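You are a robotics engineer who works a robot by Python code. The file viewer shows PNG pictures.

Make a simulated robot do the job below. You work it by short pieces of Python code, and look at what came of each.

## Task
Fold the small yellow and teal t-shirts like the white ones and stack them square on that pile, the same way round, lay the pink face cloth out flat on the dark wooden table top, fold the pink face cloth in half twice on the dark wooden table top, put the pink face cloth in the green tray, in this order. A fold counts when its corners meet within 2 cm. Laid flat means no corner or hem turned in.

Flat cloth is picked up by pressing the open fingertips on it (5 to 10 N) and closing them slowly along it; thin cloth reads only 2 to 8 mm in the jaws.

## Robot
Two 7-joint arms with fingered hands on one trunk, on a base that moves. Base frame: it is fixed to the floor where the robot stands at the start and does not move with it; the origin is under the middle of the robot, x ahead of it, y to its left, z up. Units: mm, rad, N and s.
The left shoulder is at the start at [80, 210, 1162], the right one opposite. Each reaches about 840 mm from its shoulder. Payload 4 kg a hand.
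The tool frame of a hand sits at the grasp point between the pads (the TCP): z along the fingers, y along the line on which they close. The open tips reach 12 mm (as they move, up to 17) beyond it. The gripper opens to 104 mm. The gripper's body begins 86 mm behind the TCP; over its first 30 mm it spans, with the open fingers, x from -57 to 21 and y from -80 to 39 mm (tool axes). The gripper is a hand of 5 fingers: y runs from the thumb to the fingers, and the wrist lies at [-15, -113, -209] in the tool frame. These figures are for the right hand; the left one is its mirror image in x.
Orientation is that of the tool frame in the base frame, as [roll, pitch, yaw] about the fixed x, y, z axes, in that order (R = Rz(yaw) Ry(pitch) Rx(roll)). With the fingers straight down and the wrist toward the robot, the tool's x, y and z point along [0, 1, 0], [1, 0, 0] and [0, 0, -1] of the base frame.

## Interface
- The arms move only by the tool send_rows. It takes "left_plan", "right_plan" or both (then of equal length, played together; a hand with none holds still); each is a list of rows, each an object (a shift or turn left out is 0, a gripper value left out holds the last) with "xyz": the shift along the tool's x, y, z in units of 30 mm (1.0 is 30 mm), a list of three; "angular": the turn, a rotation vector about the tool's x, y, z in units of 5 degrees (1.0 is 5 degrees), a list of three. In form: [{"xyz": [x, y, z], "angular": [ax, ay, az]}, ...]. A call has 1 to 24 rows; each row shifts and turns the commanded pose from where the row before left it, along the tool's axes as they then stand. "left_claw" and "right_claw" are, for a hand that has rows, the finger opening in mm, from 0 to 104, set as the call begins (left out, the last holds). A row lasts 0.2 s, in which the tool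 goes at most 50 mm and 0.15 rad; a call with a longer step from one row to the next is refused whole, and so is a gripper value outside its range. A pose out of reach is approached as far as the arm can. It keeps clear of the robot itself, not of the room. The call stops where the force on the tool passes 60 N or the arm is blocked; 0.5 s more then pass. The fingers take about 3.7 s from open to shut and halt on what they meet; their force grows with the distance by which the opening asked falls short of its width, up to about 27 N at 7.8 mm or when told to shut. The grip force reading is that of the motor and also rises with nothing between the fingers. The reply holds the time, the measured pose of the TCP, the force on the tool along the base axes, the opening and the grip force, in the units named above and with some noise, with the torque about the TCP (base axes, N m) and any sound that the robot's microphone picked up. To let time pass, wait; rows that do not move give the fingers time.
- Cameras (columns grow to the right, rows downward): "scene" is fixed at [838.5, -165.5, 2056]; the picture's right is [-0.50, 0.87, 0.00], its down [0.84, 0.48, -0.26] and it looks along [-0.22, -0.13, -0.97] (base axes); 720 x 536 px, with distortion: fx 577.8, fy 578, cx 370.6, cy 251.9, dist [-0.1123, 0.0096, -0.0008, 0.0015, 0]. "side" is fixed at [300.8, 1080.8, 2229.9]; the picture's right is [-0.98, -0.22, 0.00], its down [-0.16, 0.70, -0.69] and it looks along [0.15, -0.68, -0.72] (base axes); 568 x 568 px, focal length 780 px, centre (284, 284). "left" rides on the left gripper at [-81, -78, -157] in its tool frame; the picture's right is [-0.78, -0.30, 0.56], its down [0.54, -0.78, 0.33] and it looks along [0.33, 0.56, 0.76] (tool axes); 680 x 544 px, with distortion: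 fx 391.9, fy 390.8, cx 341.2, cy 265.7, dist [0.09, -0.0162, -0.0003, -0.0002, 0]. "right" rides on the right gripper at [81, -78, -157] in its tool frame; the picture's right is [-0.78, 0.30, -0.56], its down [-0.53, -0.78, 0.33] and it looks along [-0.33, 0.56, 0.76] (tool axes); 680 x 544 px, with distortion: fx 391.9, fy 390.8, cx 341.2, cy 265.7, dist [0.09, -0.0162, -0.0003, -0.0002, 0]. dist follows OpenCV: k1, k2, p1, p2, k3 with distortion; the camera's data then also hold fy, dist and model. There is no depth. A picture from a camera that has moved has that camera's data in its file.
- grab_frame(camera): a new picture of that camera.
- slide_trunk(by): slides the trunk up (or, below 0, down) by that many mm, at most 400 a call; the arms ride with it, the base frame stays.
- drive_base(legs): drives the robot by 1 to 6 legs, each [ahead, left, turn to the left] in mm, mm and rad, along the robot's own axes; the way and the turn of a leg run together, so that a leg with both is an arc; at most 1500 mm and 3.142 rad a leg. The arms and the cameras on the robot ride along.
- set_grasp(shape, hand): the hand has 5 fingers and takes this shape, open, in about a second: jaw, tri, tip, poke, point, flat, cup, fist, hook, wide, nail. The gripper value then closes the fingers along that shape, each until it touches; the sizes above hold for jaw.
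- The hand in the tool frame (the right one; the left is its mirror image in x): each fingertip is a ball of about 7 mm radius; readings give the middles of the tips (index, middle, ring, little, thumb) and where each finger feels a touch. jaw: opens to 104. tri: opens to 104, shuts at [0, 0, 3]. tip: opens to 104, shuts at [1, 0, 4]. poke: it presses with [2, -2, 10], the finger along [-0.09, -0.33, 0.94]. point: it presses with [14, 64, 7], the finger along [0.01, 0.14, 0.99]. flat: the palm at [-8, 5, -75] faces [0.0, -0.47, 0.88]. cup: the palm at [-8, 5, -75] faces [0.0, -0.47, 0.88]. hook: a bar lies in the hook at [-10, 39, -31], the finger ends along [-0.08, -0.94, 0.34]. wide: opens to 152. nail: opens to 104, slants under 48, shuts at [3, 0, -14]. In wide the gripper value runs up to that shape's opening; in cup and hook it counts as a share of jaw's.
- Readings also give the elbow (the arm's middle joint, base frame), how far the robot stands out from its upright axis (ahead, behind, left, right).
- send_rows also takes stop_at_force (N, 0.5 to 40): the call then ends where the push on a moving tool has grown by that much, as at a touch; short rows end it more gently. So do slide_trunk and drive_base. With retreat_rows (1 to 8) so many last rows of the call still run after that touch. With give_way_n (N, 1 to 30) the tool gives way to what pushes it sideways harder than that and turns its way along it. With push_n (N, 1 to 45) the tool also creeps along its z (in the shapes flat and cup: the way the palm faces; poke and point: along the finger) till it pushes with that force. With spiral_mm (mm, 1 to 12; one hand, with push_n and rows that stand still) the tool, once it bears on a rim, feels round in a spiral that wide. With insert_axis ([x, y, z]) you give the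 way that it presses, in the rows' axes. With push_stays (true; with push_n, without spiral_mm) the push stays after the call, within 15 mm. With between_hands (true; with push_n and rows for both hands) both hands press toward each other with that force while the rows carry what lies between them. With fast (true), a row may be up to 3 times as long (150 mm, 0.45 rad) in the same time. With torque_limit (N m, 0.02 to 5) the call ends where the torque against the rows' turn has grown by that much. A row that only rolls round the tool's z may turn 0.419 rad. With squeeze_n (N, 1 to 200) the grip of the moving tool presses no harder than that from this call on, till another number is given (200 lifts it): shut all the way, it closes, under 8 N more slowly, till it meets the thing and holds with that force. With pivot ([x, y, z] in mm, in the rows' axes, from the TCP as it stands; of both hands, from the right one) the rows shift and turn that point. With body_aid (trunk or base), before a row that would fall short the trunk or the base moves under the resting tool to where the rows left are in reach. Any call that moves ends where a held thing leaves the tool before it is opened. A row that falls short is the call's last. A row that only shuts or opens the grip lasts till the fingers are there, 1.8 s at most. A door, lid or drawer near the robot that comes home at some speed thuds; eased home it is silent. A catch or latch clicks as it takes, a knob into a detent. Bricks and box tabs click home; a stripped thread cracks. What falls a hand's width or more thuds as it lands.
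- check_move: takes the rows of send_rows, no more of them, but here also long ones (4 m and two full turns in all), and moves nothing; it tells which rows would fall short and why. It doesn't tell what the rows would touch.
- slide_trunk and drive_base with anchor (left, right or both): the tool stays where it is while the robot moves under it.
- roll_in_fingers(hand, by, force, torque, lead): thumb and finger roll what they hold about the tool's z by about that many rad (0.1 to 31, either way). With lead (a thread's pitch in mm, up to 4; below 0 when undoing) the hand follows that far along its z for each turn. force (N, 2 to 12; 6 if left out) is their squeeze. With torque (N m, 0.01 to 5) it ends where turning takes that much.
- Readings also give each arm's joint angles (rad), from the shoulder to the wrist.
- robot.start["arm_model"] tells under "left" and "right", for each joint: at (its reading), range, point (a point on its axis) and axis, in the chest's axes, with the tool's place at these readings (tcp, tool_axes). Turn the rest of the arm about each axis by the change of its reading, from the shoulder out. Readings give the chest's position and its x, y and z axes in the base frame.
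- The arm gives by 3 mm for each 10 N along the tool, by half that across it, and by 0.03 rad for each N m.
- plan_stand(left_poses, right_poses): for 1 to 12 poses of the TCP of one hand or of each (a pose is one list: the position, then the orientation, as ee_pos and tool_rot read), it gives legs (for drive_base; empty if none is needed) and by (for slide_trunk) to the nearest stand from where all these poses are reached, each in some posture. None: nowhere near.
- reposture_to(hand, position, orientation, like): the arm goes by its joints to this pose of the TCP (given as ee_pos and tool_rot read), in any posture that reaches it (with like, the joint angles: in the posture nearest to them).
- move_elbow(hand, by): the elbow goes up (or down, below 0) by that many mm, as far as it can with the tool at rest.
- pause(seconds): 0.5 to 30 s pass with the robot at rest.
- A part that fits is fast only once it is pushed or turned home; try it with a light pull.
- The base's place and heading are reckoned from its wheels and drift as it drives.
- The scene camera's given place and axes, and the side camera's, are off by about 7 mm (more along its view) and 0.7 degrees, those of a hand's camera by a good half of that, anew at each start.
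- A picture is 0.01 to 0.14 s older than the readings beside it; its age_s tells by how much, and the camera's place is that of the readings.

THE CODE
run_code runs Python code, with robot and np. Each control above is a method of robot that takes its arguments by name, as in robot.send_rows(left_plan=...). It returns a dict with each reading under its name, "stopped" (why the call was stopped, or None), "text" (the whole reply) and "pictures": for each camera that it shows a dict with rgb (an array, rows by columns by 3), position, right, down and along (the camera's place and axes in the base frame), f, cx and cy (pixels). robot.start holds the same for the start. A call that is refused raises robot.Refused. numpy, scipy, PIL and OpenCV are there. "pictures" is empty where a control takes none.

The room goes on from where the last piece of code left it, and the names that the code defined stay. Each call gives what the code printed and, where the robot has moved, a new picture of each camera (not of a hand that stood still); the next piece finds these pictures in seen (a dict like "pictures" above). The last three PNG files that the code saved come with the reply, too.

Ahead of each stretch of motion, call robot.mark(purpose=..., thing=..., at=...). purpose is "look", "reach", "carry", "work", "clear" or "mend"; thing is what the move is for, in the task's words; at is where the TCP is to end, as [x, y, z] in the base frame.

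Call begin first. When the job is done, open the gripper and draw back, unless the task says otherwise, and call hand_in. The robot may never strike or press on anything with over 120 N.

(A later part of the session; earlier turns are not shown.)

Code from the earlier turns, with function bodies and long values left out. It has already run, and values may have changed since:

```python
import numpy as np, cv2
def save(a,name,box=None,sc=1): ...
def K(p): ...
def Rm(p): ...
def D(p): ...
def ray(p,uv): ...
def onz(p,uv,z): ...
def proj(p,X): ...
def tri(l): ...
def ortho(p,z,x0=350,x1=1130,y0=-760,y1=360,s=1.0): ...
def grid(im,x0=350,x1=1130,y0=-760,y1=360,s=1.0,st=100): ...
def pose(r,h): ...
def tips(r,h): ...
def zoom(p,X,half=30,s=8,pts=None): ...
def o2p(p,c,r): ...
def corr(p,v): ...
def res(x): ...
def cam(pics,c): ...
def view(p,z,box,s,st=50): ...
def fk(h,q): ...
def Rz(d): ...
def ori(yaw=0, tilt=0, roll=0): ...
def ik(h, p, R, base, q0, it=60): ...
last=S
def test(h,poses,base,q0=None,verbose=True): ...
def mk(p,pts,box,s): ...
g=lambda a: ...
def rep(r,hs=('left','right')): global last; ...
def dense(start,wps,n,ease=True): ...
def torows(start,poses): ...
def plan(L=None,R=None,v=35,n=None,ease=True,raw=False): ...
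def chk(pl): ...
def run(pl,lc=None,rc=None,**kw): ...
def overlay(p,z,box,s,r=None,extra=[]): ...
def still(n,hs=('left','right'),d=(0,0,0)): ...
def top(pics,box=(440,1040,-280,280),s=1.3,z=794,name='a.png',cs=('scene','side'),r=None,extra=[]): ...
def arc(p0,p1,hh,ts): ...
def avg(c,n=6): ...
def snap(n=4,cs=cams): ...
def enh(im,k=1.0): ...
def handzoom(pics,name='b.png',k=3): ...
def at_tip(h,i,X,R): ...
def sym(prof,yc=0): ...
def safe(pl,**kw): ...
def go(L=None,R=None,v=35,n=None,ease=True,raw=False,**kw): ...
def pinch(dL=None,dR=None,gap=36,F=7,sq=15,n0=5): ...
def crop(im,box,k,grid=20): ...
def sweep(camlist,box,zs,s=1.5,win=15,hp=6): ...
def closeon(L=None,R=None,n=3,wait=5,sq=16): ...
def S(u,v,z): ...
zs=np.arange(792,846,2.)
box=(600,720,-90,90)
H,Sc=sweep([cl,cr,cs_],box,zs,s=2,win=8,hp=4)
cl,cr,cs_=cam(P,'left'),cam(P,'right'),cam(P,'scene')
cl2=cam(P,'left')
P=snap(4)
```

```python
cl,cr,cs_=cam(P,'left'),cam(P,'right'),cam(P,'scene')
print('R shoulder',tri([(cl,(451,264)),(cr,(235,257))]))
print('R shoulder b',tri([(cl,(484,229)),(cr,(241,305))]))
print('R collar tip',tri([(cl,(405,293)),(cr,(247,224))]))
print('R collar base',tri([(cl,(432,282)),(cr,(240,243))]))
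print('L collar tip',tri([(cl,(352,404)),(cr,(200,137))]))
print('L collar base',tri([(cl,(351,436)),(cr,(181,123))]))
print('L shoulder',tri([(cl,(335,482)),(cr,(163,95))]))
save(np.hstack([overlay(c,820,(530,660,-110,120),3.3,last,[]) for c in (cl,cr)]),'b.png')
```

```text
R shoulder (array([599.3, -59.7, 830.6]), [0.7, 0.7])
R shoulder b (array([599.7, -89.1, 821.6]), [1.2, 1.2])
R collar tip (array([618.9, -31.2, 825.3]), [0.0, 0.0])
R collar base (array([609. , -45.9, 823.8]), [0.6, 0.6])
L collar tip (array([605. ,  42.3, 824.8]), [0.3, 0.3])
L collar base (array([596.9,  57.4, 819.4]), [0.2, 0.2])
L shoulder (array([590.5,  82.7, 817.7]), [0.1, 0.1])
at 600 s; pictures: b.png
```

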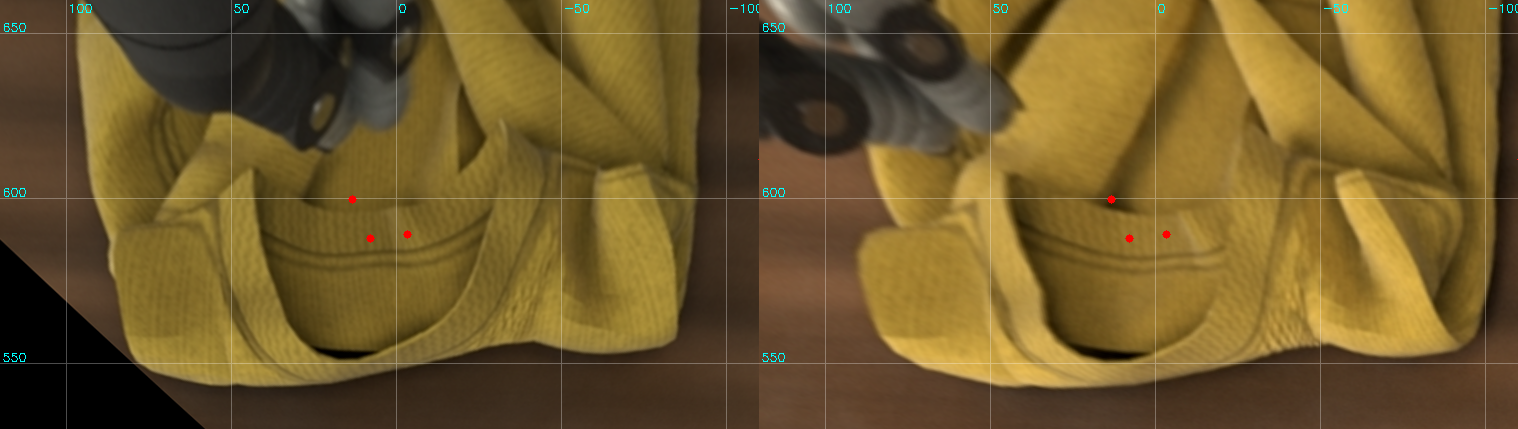

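```python
robot.mark(purpose='mend',thing='yellow t-shirt, turned-over collar end',at=[592,72,818])
go([([592,60,865],ori(-30,2)),([592,73,842],ori(-30,0)),([592,73,817],ori(-30,0))],[([596,-85,868],ori(36,3)),([595,-64,848],ori(30,0)),([595,-64,826],ori(30,0))],n=10,lc=28,rc=26)
print(tips(last,'left').round(0),tips(last,'right').round(0))
closeon(L=(-1,0,0),R=(0,0,0),n=2,wait=4,sq=20)
go([([586,74,845],ori(-34,2)),([566,74,878],ori(-42,4))],[([588,-68,850],ori(34,2)),([568,-72,878],ori(42,4))],v=16)
P=snap(4)
print(last['left_fingertips'],last['right_fingertips'])
save(np.hstack([crop(P['left']['rgb'],(270,60,600,500),2),crop(P['right']['rgb'],(80,60,410,500),2)]),'b.png')
```

```text
t 602.8 stopped None base [284.6, -72.2, 0.004] chest 1271.4
  l [591.8, 72.8, 816.9] [180.   0.  60.] F [0.0, 0.8, 1.2] gap 26.7 gf 0.1 el [200.0, 136.0, 1019.0]
  r [594.1, -63.8, 825.5] [-180.   -0.  120.] F [-0.1, -0.3, -0.8] gap 26.7 gf 0.1 el [219.0, -230.0, 1013.0]
  >> left joints allow a turn about the tool's z of: [1.396, -0.524] | right joints allow a turn about the tool's z of: [0.0, -4.189]
[[608.  56. 813.]
 [616.  72. 813.]
 [625.  86. 817.]
 [634.  99. 828.]
 [573.  84. 814.]] [[608. -48. 821.]
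 [617. -64. 823.]
 [626. -76. 825.]
 [635. -90. 837.]
 [576. -75. 823.]]
t 605.7 stopped None base [284.6, -72.2, 0.004] chest 1271.4
  l [591.4, 72.6, 816.6] [180.   0.  60.] F [0.2, 0.8, 0.9] gap 0.0 gf 20.3 el [199.0, 136.0, 1019.0]
  r [594.2, -63.8, 825.8] [-180.   -0.  120.] F [0.0, -0.6, -0.5] gap 0.0 gf 19.7 el [219.0, -230.0, 1013.0]
  >> left_mean force: [0.11, 0.91, 0.83] | right_mean force: [0.18, -0.52, -0.61] | left joints allow a turn about the tool's z of: [1.396, -0.524] | right joints allow a turn about the tool's z of: [0.0, -4.189]
left tips y [2.7, 2.0, 0.1, 1.1, -1.3]
right tips y [3.8, -1.3, 0.1, 2.0, 1.1]
t 607.5 stopped None base [284.6, -72.2, 0.004] chest 1271.4
  l [565.9, 74.6, 878.3] [176.  -0.  48.] F [-0.4, 0.5, -0.6] gap 0.0 gf 3.1 el [186.0, 143.0, 1028.0]
  r [568.6, -72.0, 878.1] [176.   0. 132.] F [1.9, 0.8, -0.9] gap 0.0 gf 3.3 el [200.0, -251.0, 1022.0]
  >> left joints allow a turn about the tool's z of: [1.047, -0.698] | right joints allow a turn about the tool's z of: [0.175, -4.538]
[[-7.9, 3.4, 4.5], [12.2, 2.9, 4.0], [27.4, 3.9, 0.2], [42.9, 6.7, -11.9], [2.2, -4.1, 1.8]] [[7.6, 2.0, 4.2], [-11.3, 2.4, 3.9], [-26.2, 3.6, 0.0], [-43.8, 5.8, -12.3], [-0.7, -4.8, 2.6]]
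at 610 s; pictures: scene, right, left, side, b.png
```

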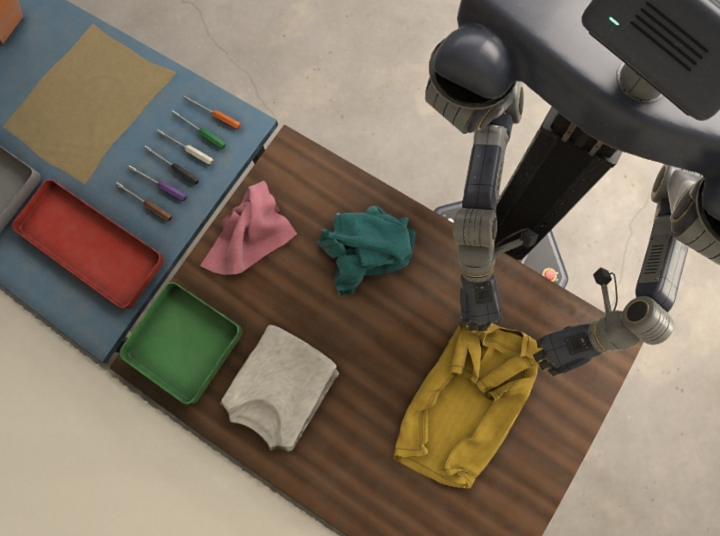

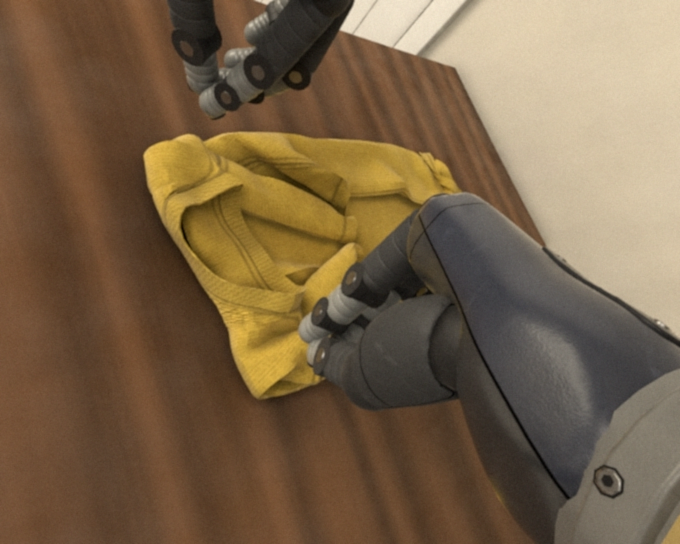

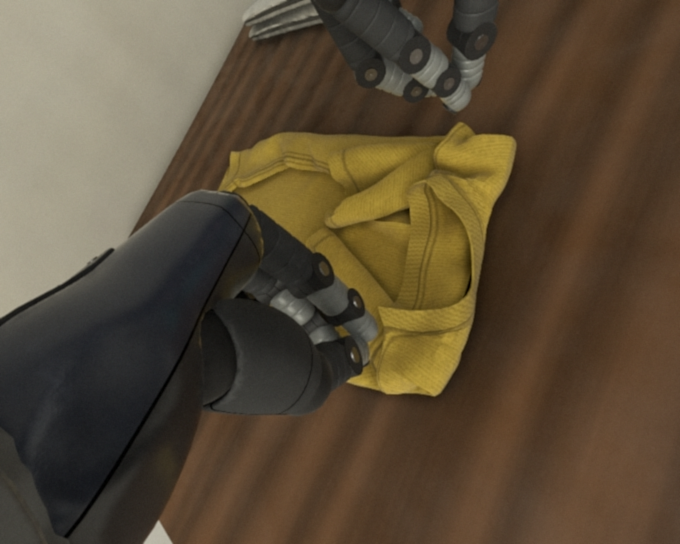

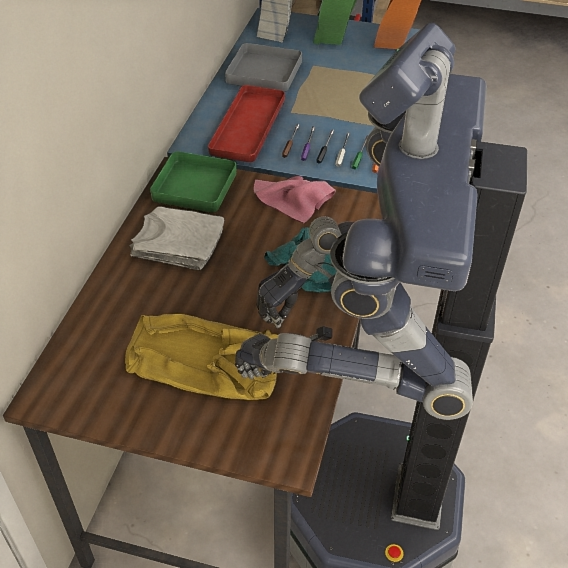

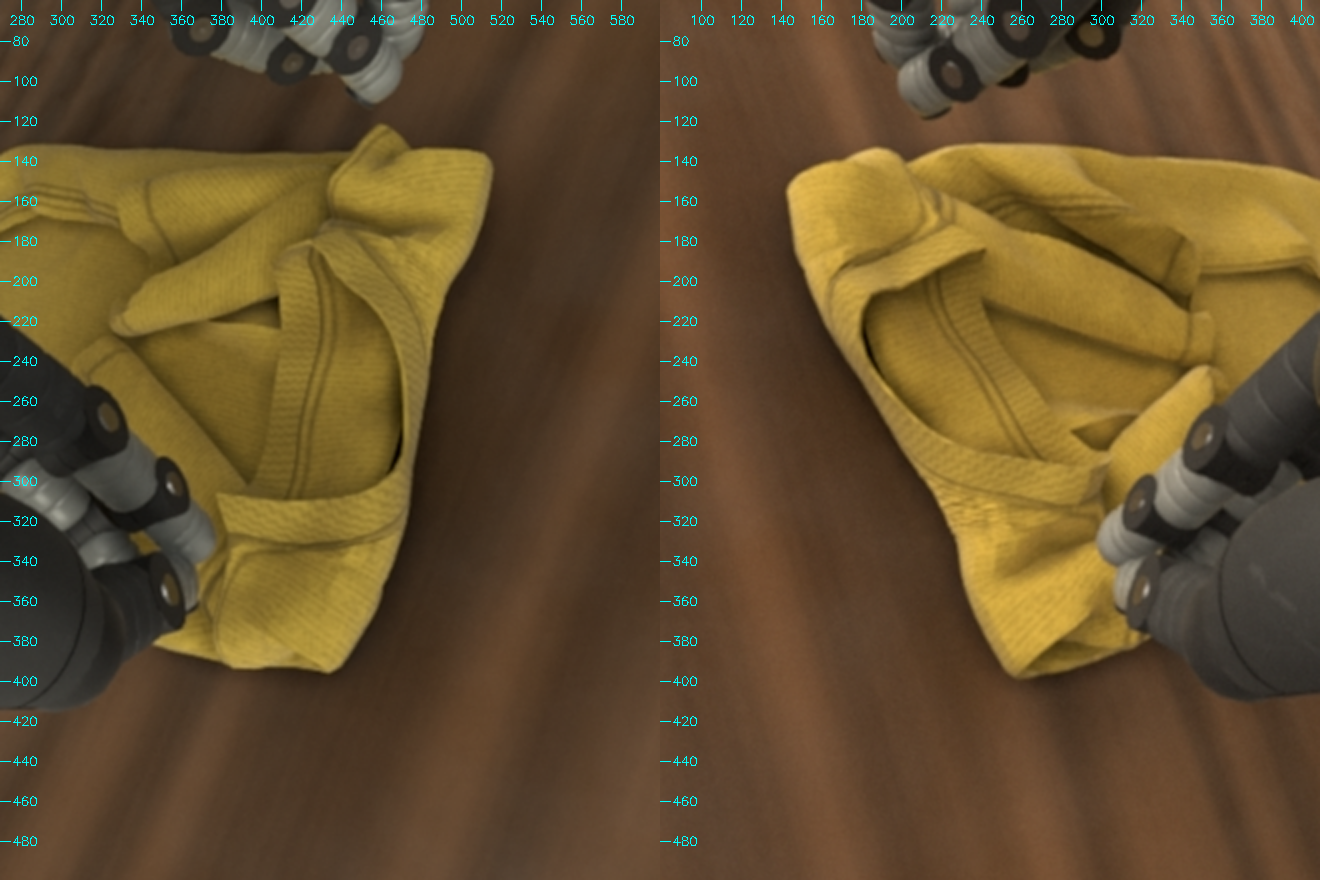

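```python
robot.mark(purpose='mend',thing='yellow t-shirt, right shoulder corner',at=[592,-70,850])
go([([575,110,880],ori(-60,4))],[([592,-72,856],ori(78,0))],v=20,lc=30,rc=30)
P=snap(4)
save(np.hstack([crop(P['left']['rgb'],(340,60,600,400),2.6),crop(P['right']['rgb'],(130,120,390,460),2.6)]),'b.png')
```

```text
t 612.1 stopped None base [284.6, -72.2, 0.004] chest 1271.4
  l [575.0, 109.8, 879.6] [176.   0.  30.] F [-0.1, -0.8, -0.1] gap 28.5 gf 0.0 el [249.0, 142.0, 993.0]
  r [592.6, -72.2, 855.5] [-180.    0.  168.] F [-0.3, 0.5, 1.1] gap 29.1 gf 0.0 el [312.0, -281.0, 976.0]
  >> left joints allow a turn about the tool's z of: [0.524, -1.047] | right joints allow a turn about the tool's z of: [1.222, -3.316]
at 612 s; pictures: scene, right, left, side, b.png
```

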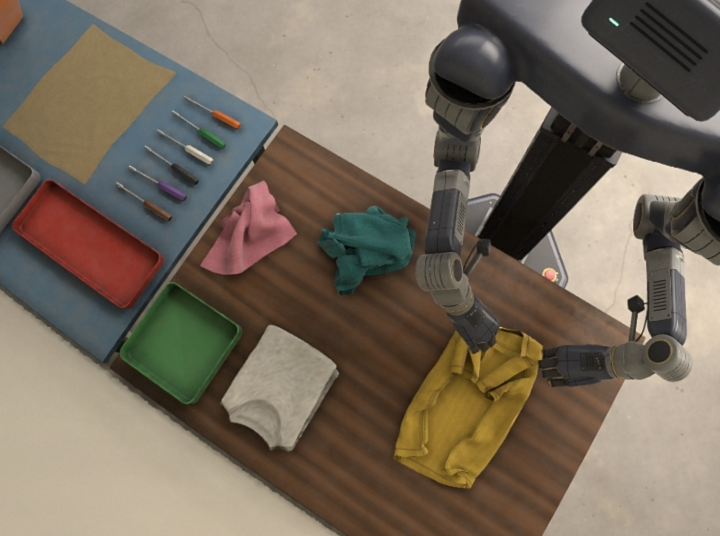

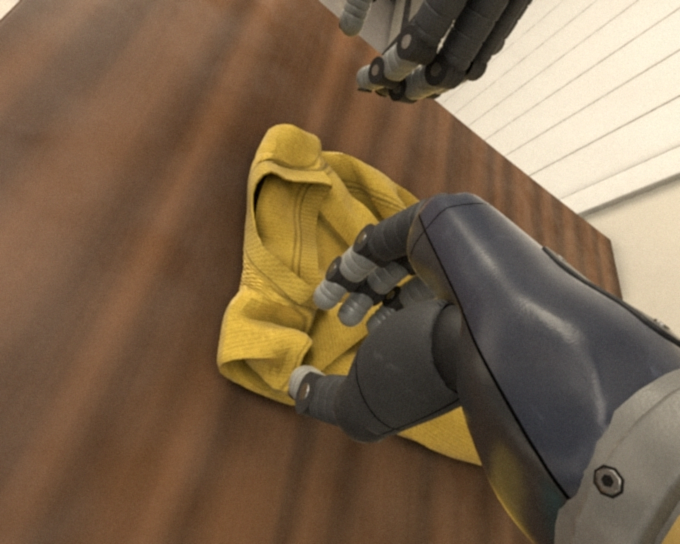

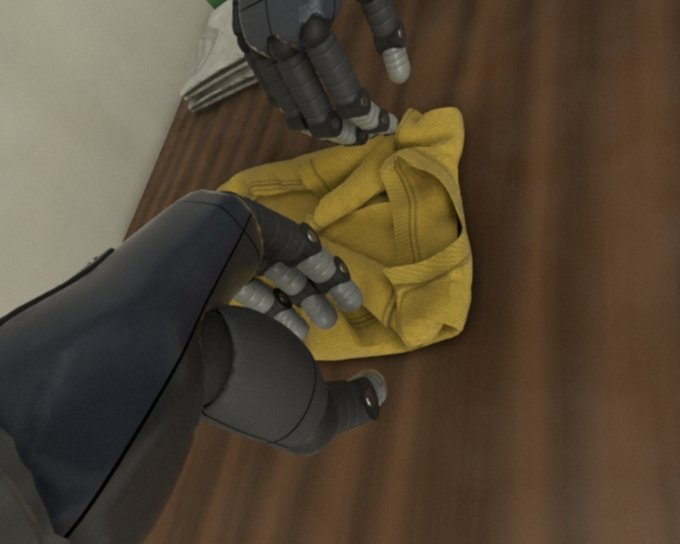

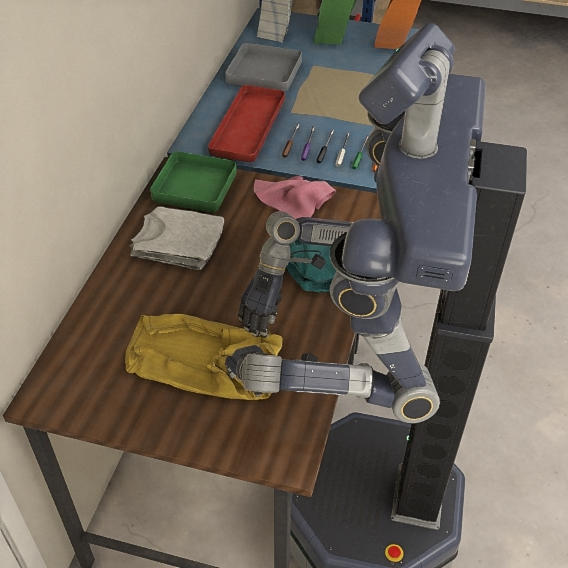

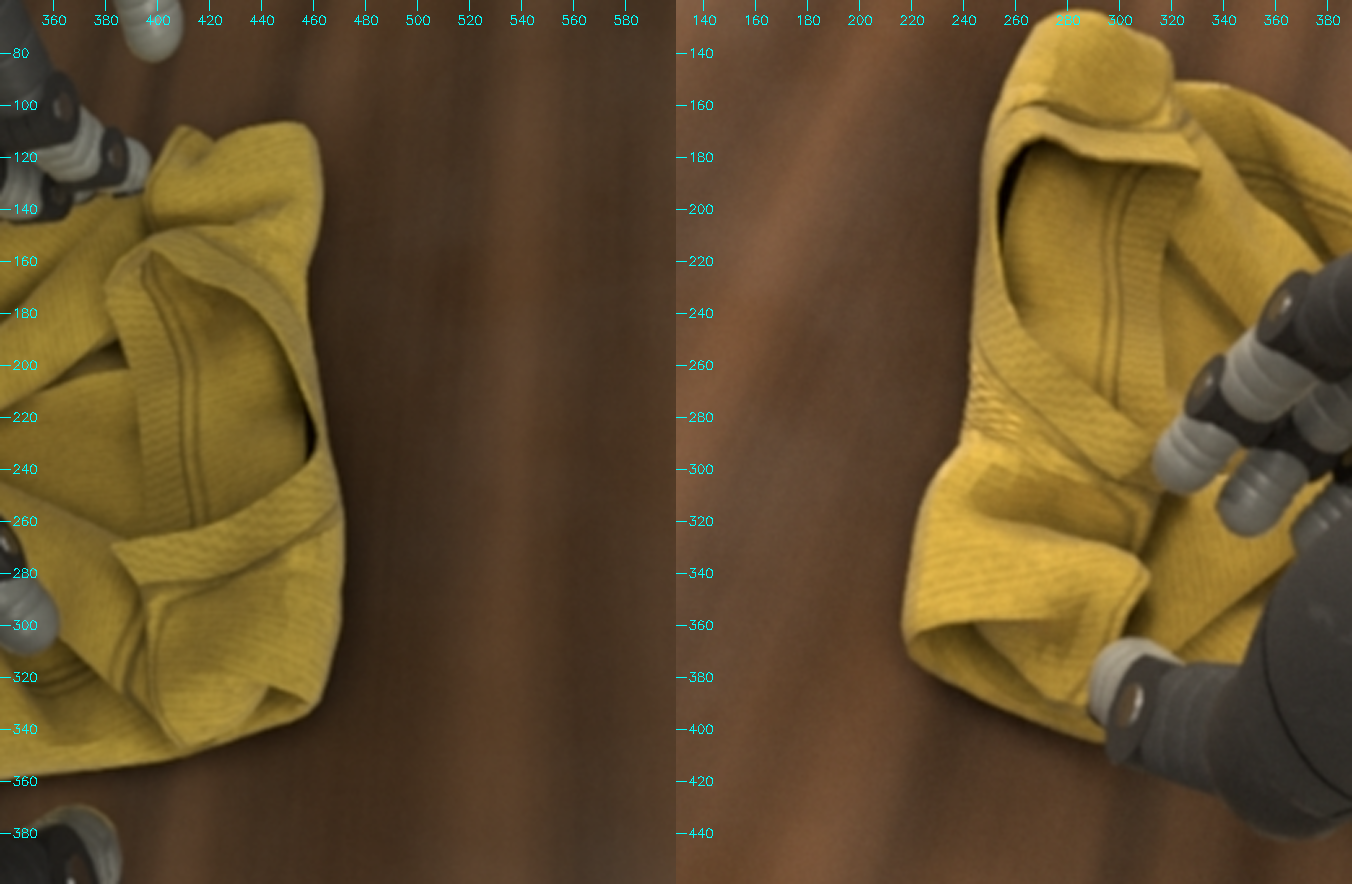

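```python
cl,cr,cs_=cam(P,'left'),cam(P,'right'),cam(P,'scene')
print('R corner lateral',tri([(cl,(409,108)),(cr,(280,391))]))
print('R hump medial',tri([(cl,(396,138)),(cr,(310,337))]))
print('R collar base',tri([(cl,(398,150)),(cr,(312,315))]))
print('R loop',tri([(cl,(457,108)),(cr,(219,368))]))
print('L collar tip',tri([(cl,(383,269)),(cr,(330,186))]))
print('L corner',tri([(cl,(410,348)),(cr,(306,133))]))
zs=np.arange(792,846,2.)
box=(530,640,-110,110)
H,Sc=sweep([cl,cr],box,zs,s=2,win=8,hp=3)
print('y   ',[110-i*10 for i in range(22)])
for i in range(0,H.shape[0],20): print(640-i//2,[int(H[i,j])-800 if Sc[i,j]>.45 else -99 for j in range(0,H.shape[1],20)])
save(np.hstack([overlay(c,822,box,3.4,last,[]) for c in (cl,cr)]),'b.png')
```

```text
R corner lateral (array([594.6, -94.4, 818.6]), [3.3, 3.3])
R hump medial (array([601.6, -63.4, 823.7]), [1.3, 1.3])
R collar base (array([599. , -50.9, 824.2]), [0.3, 0.3])
R loop (array([561. , -88.9, 808.1]), [1.6, 1.6])
L collar tip (array([597.6,  46.6, 822.1]), [1.6, 1.6])
L corner (array([578.3,  96.1, 806.9]), [2.8, 2.8])
y    [110, 100, 90, 80, 70, 60, 50, 40, 30, 20, 10, 0, -10, -20, -30, -40, -50, -60, -70, -80, -90, -100]
640 [4, 2, 6, 8, 6, 2, 42, 26, -99, 4, 34, 26, 0, 10, 4, 28, 18, 20, 2, 2, -99, 2]
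630 [4, 4, 8, 4, 34, 2, 20, 26, 38, -99, -99, -99, 14, 12, -99, 18, -6, 18, 26, -99, -99, -4]
620 [4, 4, 6, 4, 4, 4, -2, 18, -2, -4, -8, 32, 16, 6, 44, -99, 4, 32, -4, -2, -99, -99]
610 [4, 34, -99, 4, 4, 8, 20, 34, -2, -2, -8, -8, 36, 18, 44, -99, 12, 10, 8, 26, -99, -99]
600 [44, 0, 0, -99, 26, -99, -99, 36, 24, 18, 36, 38, -99, -99, 42, -99, 28, 4, 30, -99, 22, 14]
590 [-6, -99, 10, -99, -99, 2, 22, 22, 38, -8, -99, -99, 40, 42, -99, 8, -8, 18, -6, -6, 34, 8]
580 [8, 8, 8, 36, -2, 2, 2, 18, -99, 12, 18, -99, -99, -99, 24, 40, 28, 14, 16, 22, 8, 8]
570 [-99, 8, 8, 40, 14, 12, 2, 16, 16, -99, 2, 8, 12, -99, 32, 40, 30, 14, 16, 20, 8, 8]
560 [-99, 10, 10, 16, 38, 38, 14, 26, 20, 18, 4, 6, 10, -8, 22, 12, 8, 14, 38, -99, 2, 8]
550 [-2, -99, 6, 6, 6, 8, 16, 0, 20, -8, -8, -8, -8, -8, 32, 8, 10, 20, 0, -6, -6, 18]
540 [44, 42, 40, 6, 6, 8, 10, 16, -4, -2, 6, 0, -99, 44, 30, -99, 44, 28, 8, 6, 18, 12]
at 612 s; pictures: b.png
```

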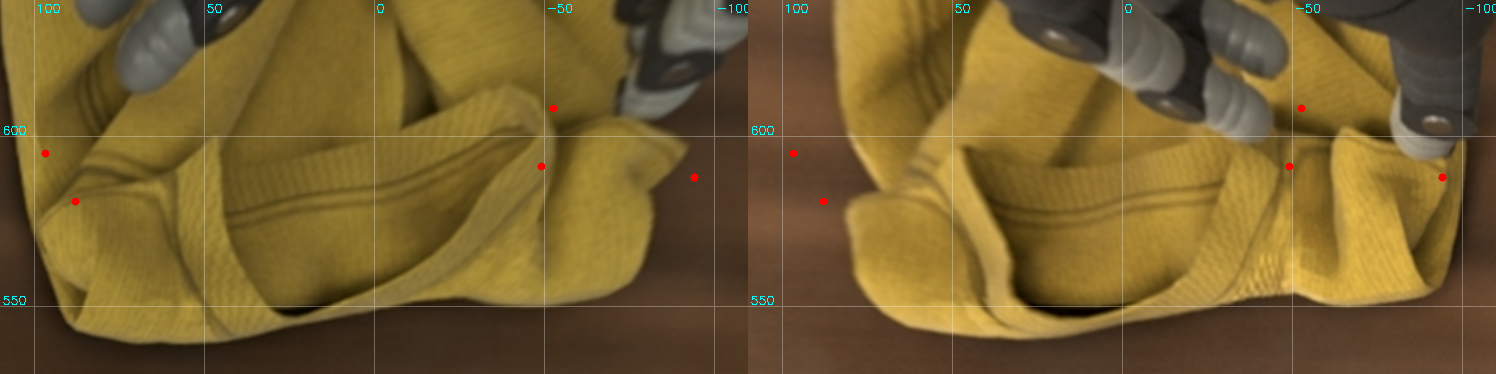

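```python
robot.mark(purpose='mend',thing='yellow t-shirt, right shoulder corner',at=[586,-80,815])
go(None,[([587,-80,838],ori(80,0)),([586,-80,815],ori(80,0))],n=6,rc=38)
r=closeon(R=(0,2,0),n=3,wait=4,sq=20)
ft=r['right_fingertips']
if ft[4][1]<-4.5:
    go(None,[([578,-80,845],ori(80,0,0)),([560,-82,868],ori(78,0,-10))],v=16)
P=snap(4)
print(last['right_fingertips'])
save(np.hstack([crop(P['left']['rgb'],(340,20,600,400),2.4),crop(P['right']['rgb'],(130,100,390,480),2.4)]),'b.png')
```

```text
t 613.6 stopped None base [284.6, -72.2, 0.004] chest 1271.4
  r [585.3, -79.7, 815.2] [180.  -0. 170.] F [-0.8, 0.1, 0.6] gap 36.0 gf 0.1 el [294.0, -276.0, 979.0]
  >> right joints allow a turn about the tool's z of: [0.873, -3.316]
t 616.9 stopped None base [284.6, -72.2, 0.004] chest 1271.4
  r [584.9, -78.0, 814.9] [180.  -0. 170.] F [-1.1, 0.1, 1.3] gap 0.0 gf 20.2 el [294.0, -276.0, 979.0]
  >> left_mean force: [-1.22, -0.12, 0.36] | right_mean force: [-1.24, 0.08, 1.2] | right joints allow a turn about the tool's z of: [0.873, -3.316]
right tips y [6.5, 4.2, -0.2, 0.7, -8.7]
t 618.6 stopped None base [284.6, -72.2, 0.004] chest 1270.9
  r [560.3, -82.0, 868.0] [180.  10. 168.] F [-0.2, 0.7, 0.5] gap 0.0 gf 20.0 el [234.0, -267.0, 1001.0]
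  >> right joints allow a turn about the tool's z of: [0.698, -4.363]
[[4.5, 6.5, 4.8], [-13.2, 4.2, 5.8], [-27.4, -0.2, 1.1], [-42.3, 0.7, -11.6], [-1.4, -8.7, 4.6]]
at 619 s; pictures: scene, right, side, b.png
```

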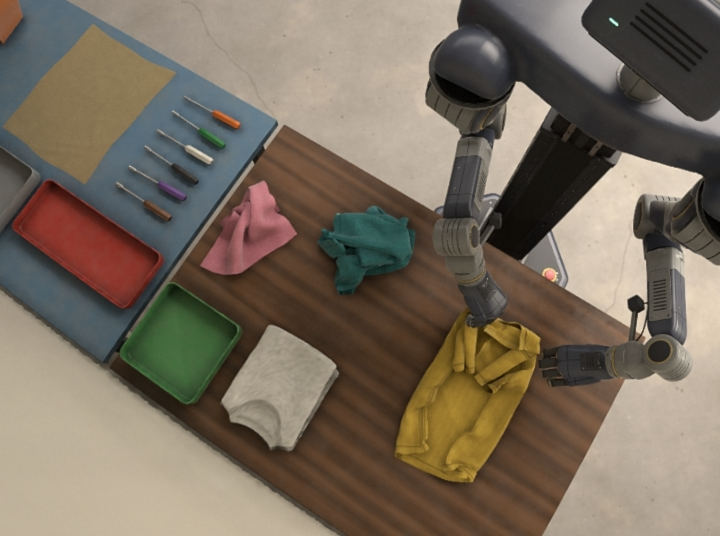

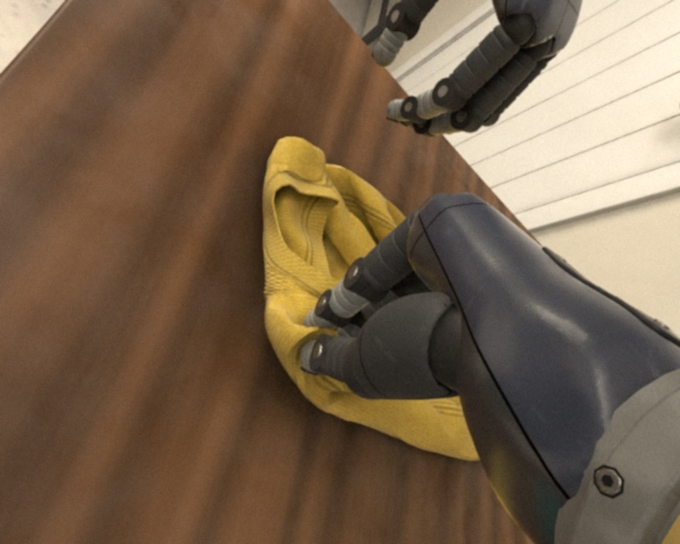

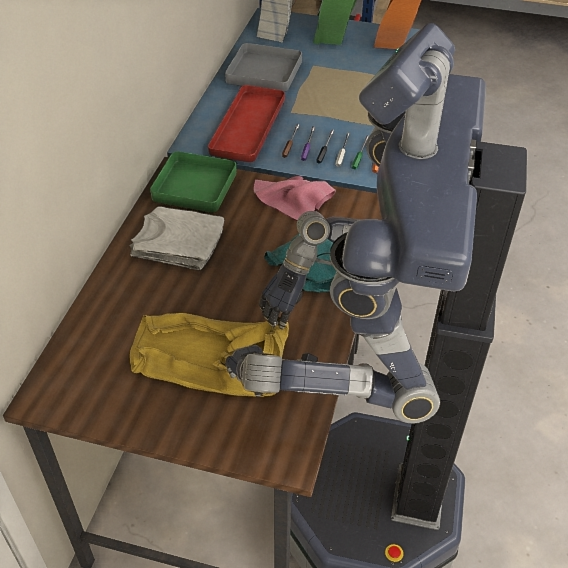

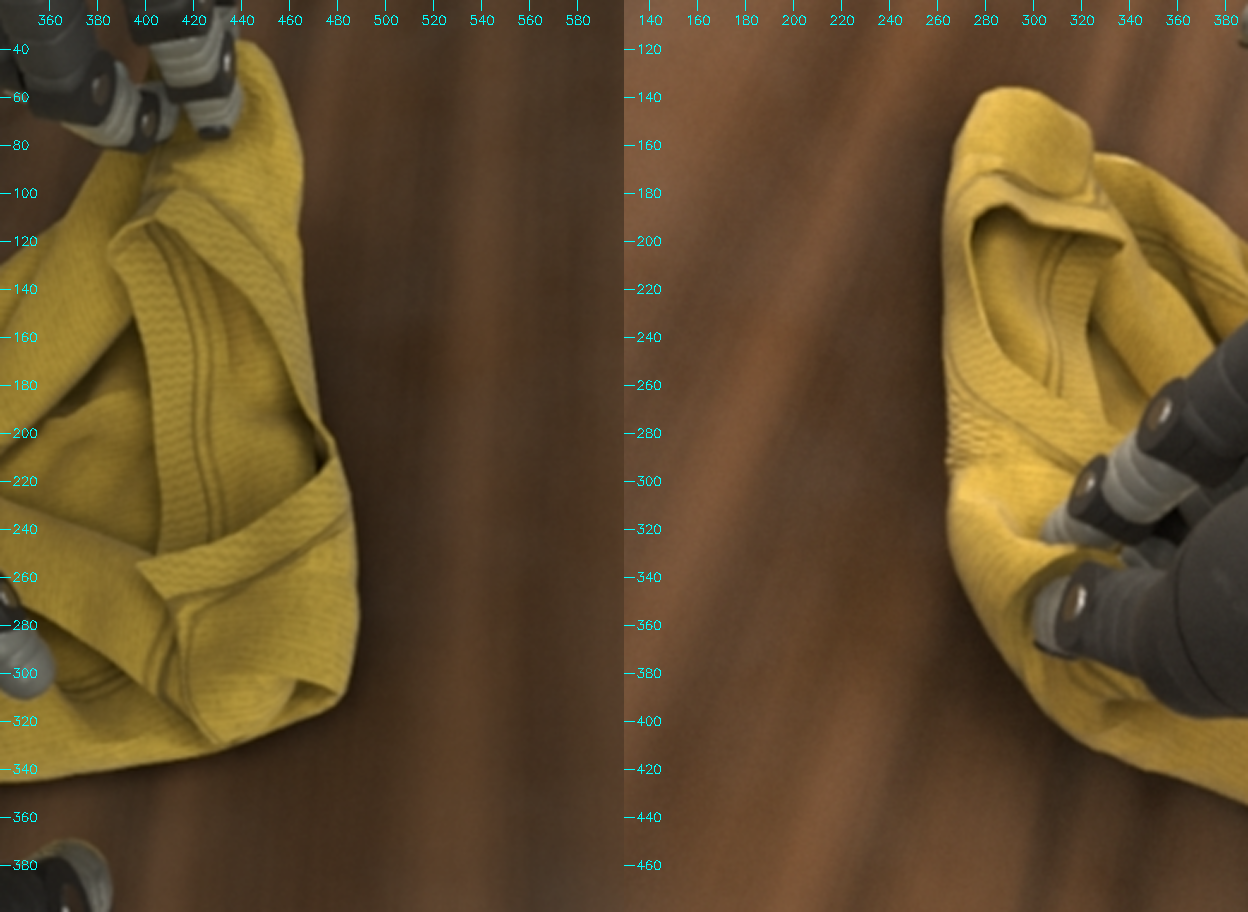

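```python
cl,cr,cs_=cam(P,'left'),cam(P,'right'),cam(P,'scene')
print('L collar tip',tri([(cl,(397,254)),(cr,(337,202))]))
print('L collar base',tri([(cl,(413,274)),(cr,(322,182))]))
print('L rib arch',tri([(cl,(445,233)),(cr,(288,185))]))
print('L corner',tri([(cl,(429,331)),(cr,(312,145))]))
top(P,box=(480,700,-120,120),s=3,z=816,r=last,cs=('left','right'))
```

```text
L collar tip (array([587.6,  36.8, 822. ]), [1.5, 1.5])
L collar base (array([576. ,  50.1, 816.2]), [2.7, 2.7])
L rib arch (array([550.7,  26.4, 820.6]), [6.1, 6.1])
L corner (array([566.2,  85.3, 806.2]), [2.8, 2.8])
at 619 s; pictures: a.png
```

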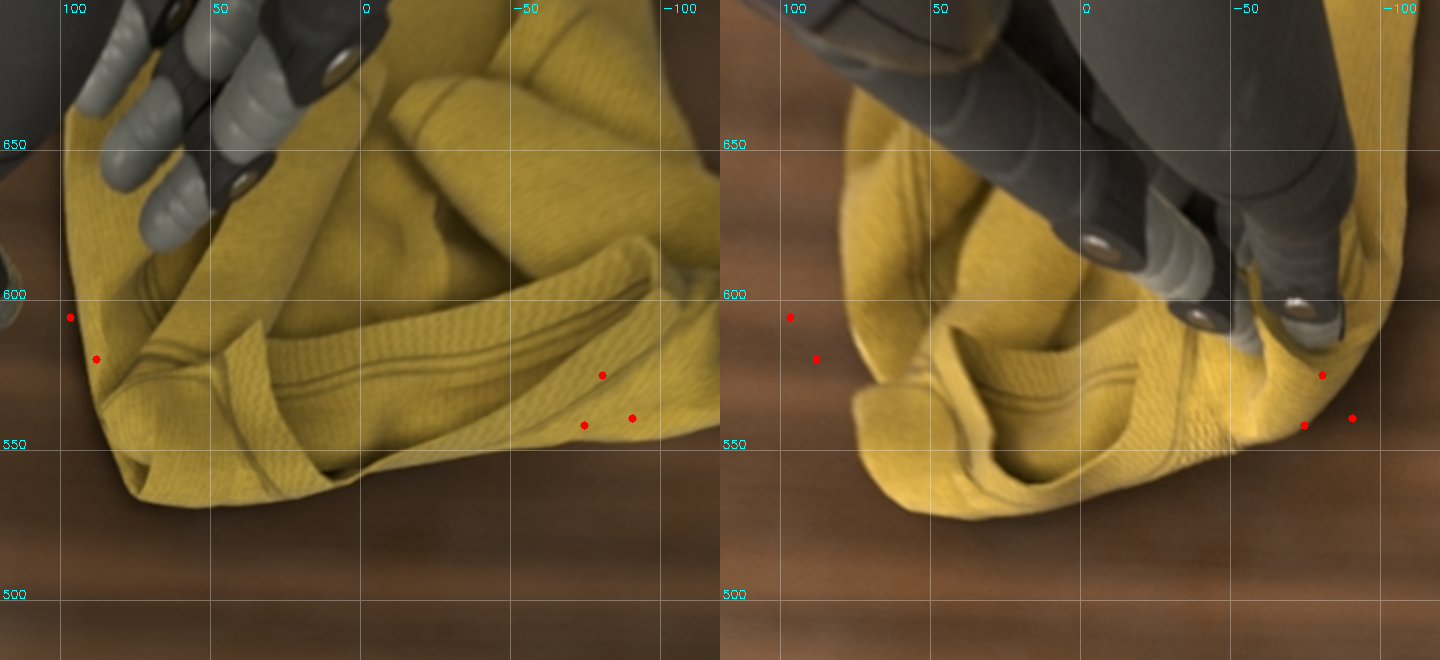

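```python
robot.mark(purpose='mend',thing='yellow t-shirt, left collar tip',at=[571,43,815])
pl=plan([([572,60,860],ori(-66,2)),([571,43,835],ori(-70,2)),([571,43,815],ori(-70,2))],[([560,-83,868],ori(77,10,-8)),([560,-84,866],ori(76,16,-6)),([560,-84,866],ori(76,18,-6))],n=8)
c=chk(pl)
if 'every row' in c['text']:
    run(pl)
    r=closeon(L=(0,1,0),n=2,wait=4,sq=20)
    if r['left_fingertips'][4][1]<-4.5:
        go([([564,45,845],ori(-70,4,4)),([548,48,872],ori(-72,8,8))],[([556,-82,870],ori(76,16,-7)),([548,-80,876],ori(76,14,-8))],v=16)
    P=snap(4)
    print(last['left_fingertips'],last['right_fingertips'])
    save(np.hstack([crop(P['left']['rgb'],(270,60,600,500),2),crop(P['right']['rgb'],(80,60,410,500),2)]),'b.png')
```

```text
check 8 rows: every row is in reach
left fingertips at the last pose, as now bent (base frame): [[573.0, 20.0, 812.0], [589.0, 26.0, 812.0], [605.0, 32.0, 816.0], [619.0, 35.0, 828.0], [563.0, 64.0, 811.0]]
right fingertips at the last pose, as now bent (base frame): [[557.0, -76.0, 863.0], [574.0, -82.0, 863.0], [587.0, -91.0, 868.0], [599.0, -98.0, 882.0], [560.0, -91.0, 859.0]]
t 620.9 stopped None base [284.6, -72.2, 0.004] chest 1270.9
  l [570.8, 42.6, 815.4] [178.  -0.  20.] F [-0.4, -0.5, 1.5] gap 28.5 gf 0.0 el [243.0, 163.0, 996.0]
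  r [560.3, -84.0, 865.9] [162.   6. 164.] F [-0.7, 0.5, -0.6] gap 0.0 gf 20.4 el [212.0, -247.0, 1014.0]
  >> left joints allow a turn about the tool's z of: [0.873, -1.047] | right joints allow a turn about the tool's z of: [0.349, -4.712]
t 623.9 stopped None base [284.6, -72.2, 0.004] chest 1270.9
  l [570.9, 43.5, 815.0] [178.  -0.  20.] F [-0.4, -0.5, 1.2] gap 0.0 gf 19.8 el [243.0, 163.0, 996.0]
  >> left_mean force: [-0.48, -0.61, 1.29] | right_mean force: [-1.03, 0.85, -0.07] | left joints allow a turn about the tool's z of: [0.873, -1.047]
left tips y [5.9, 3.5, -0.6, 1.7, -8.3]
t 625.4 stopped None base [284.6, -72.2, 0.004] chest 1270.9
  l [547.9, 48.1, 872.1] [172.  -8.  19.] F [-0.1, -0.2, -0.7] gap 0.0 gf 19.6 el [193.0, 166.0, 1024.0]
  r [547.1, -79.9, 875.9] [166.   8. 164.] F [1.7, 0.0, -1.8] gap 0.0 gf 20.2 el [195.0, -250.0, 1025.0]
  >> left joints allow a turn about the tool's z of: [0.873, -0.873] | right joints allow a turn about the tool's z of: [0.524, -1.396]
[[-4.2, 6.1, 4.2], [11.1, 3.5, 6.6], [27.8, -0.6, 1.0], [43.2, 1.7, -11.3], [-1.0, -8.2, 4.2]] [[4.5, 6.5, 4.8], [-12.4, 4.0, 5.6], [-27.4, -0.2, 1.1], [-42.3, 0.7, -11.6], [-1.4, -8.7, 4.6]]
at 625 s; pictures: scene, right, left, side, b.png
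```

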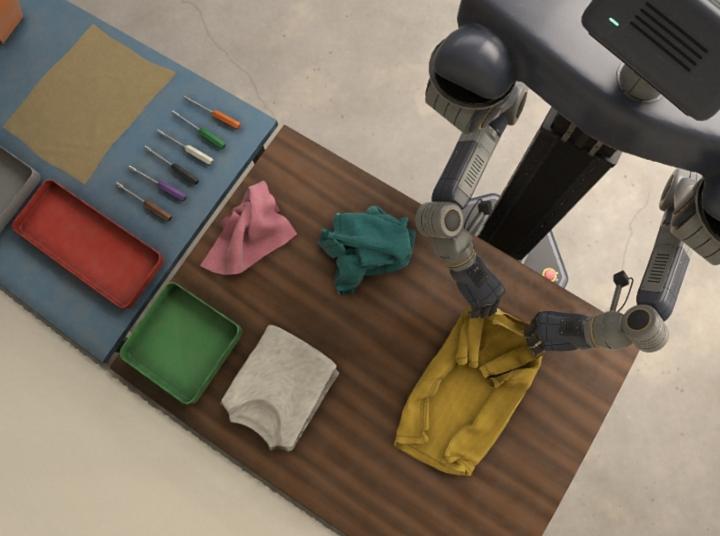

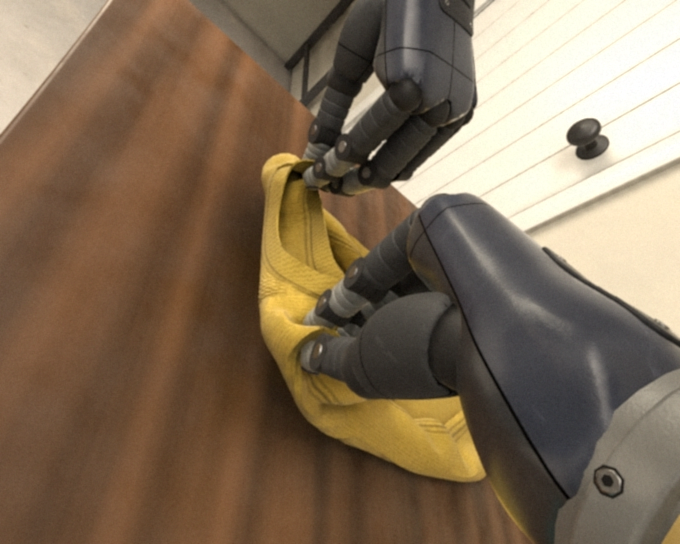

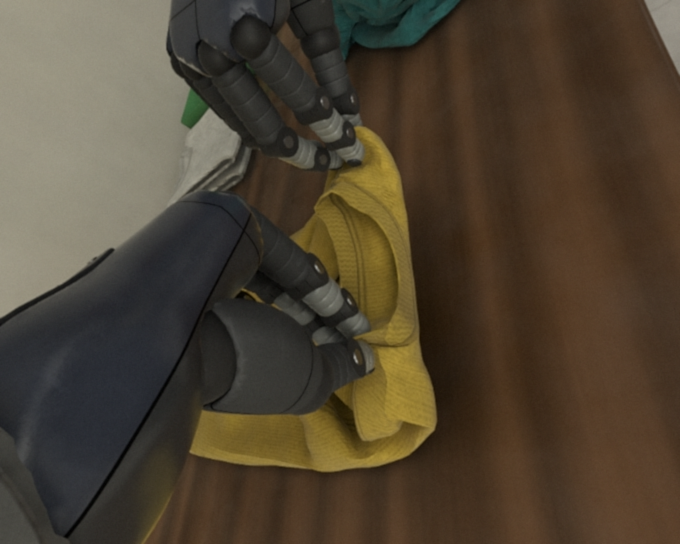

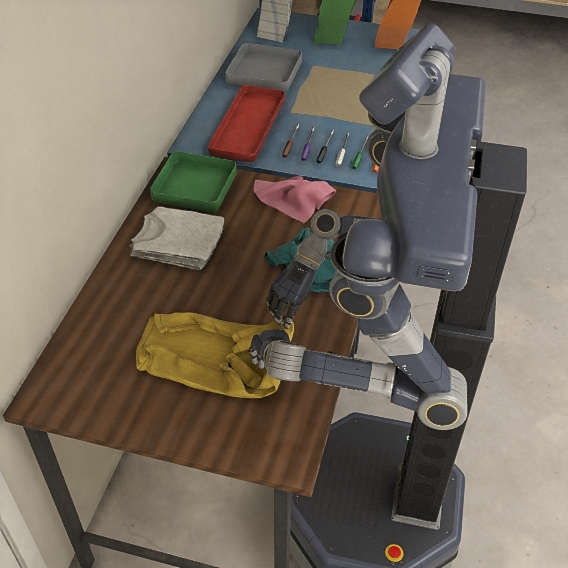

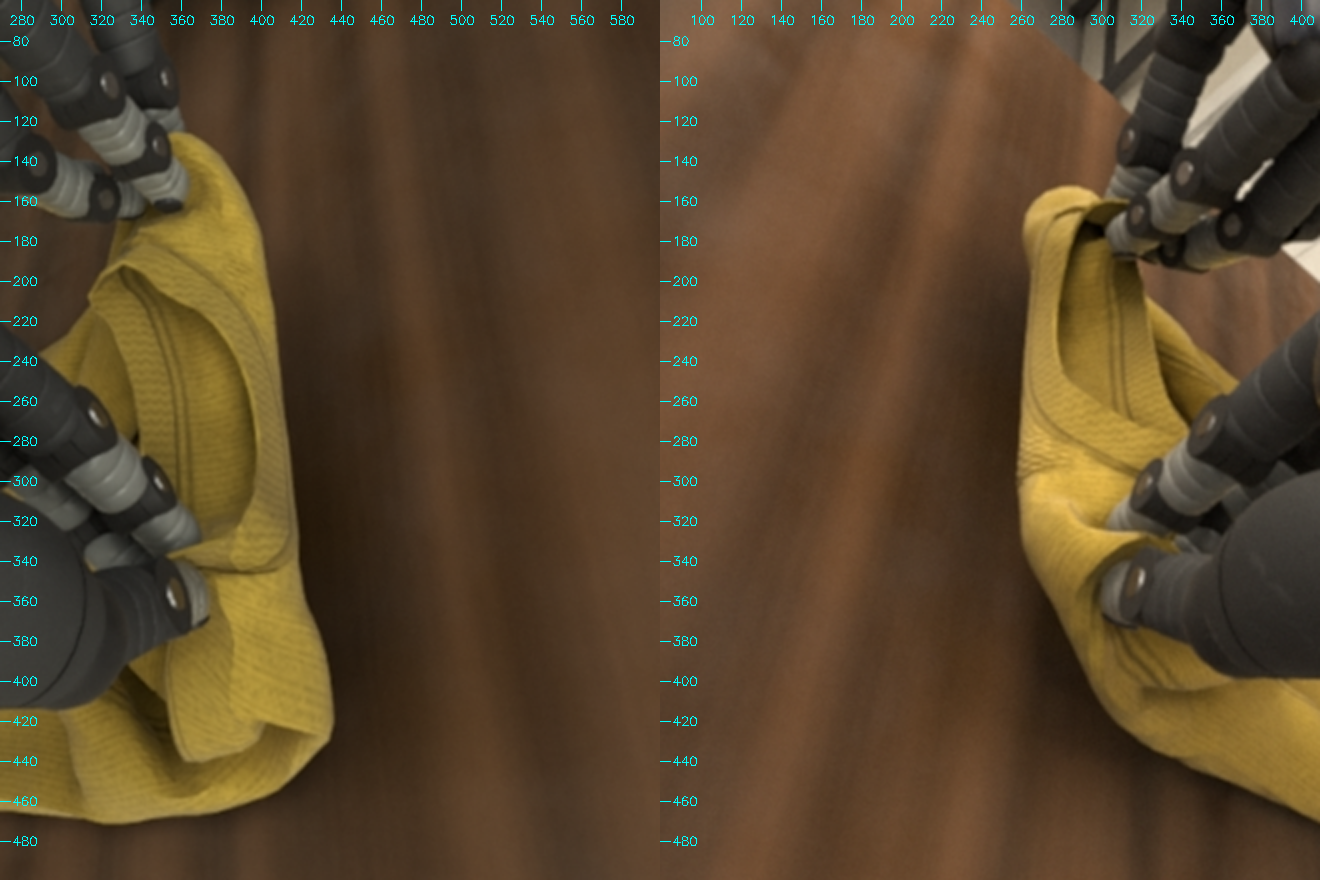

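```python
robot.mark(purpose='mend',thing='yellow t-shirt, hold it down',at=[700,-25,806])
rep(robot.drive_base(legs=[[-90,0,0]],anchor='both'))
run(still(3,('right',)),rc=38)
pR,RR=pose(last,'right')
go(None,[(pR+[5,-5,25],ori(72,10,-5)),([640,-70,890],ori(55,8)),([705,-28,850],ori(40,6))],v=30,rc=20)
P=snap(4)
top(P,box=(440,940,-200,200),s=1.7,z=802,r=last)
print(tips(last,'right').round(0))
```

```text
t 628.1 stopped None base [194.7, -68.8, 0.006] chest 1270.9
  l [547.9, 49.7, 871.3] [172.  -8.  19.] F [-1.7, 0.4, -0.9] gap 0.0 gf 19.6 el [202.0, 149.0, 979.0]
  r [547.7, -79.1, 875.5] [166.   8. 164.] F [0.1, 2.0, -1.1] gap 0.0 gf 19.8 el [205.0, -271.0, 979.0]
t 629.6 stopped None base [194.8, -68.7, 0.006] chest 1270.9
  r [547.6, -79.1, 875.5] [166.   8. 164.] F [0.0, 1.1, -1.5] gap 36.9 gf 0.2 el [204.0, -270.9, 979.0]
  >> left_mean force: [-1.83, 0.12, -1.15] | right_mean force: [0.07, 1.44, -1.35] | right joints allow a turn about the tool's z of: [0.873, -4.363]
t 632.6 stopped None base [194.7, -68.7, 0.006] chest 1270.9
  r [704.8, -27.7, 849.8] [174.  -0. 130.] F [-0.6, 0.5, 0.4] gap 20.7 gf 0.0 el [363.0, -285.0, 984.0]
  >> right joints allow a turn about the tool's z of: [2.618, -1.92]
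[[714. -13. 848.]
 [726. -25. 847.]
 [736. -37. 852.]
 [747. -49. 864.]
 [692. -39. 844.]]
at 633 s; pictures: scene, right, side, a.png
```

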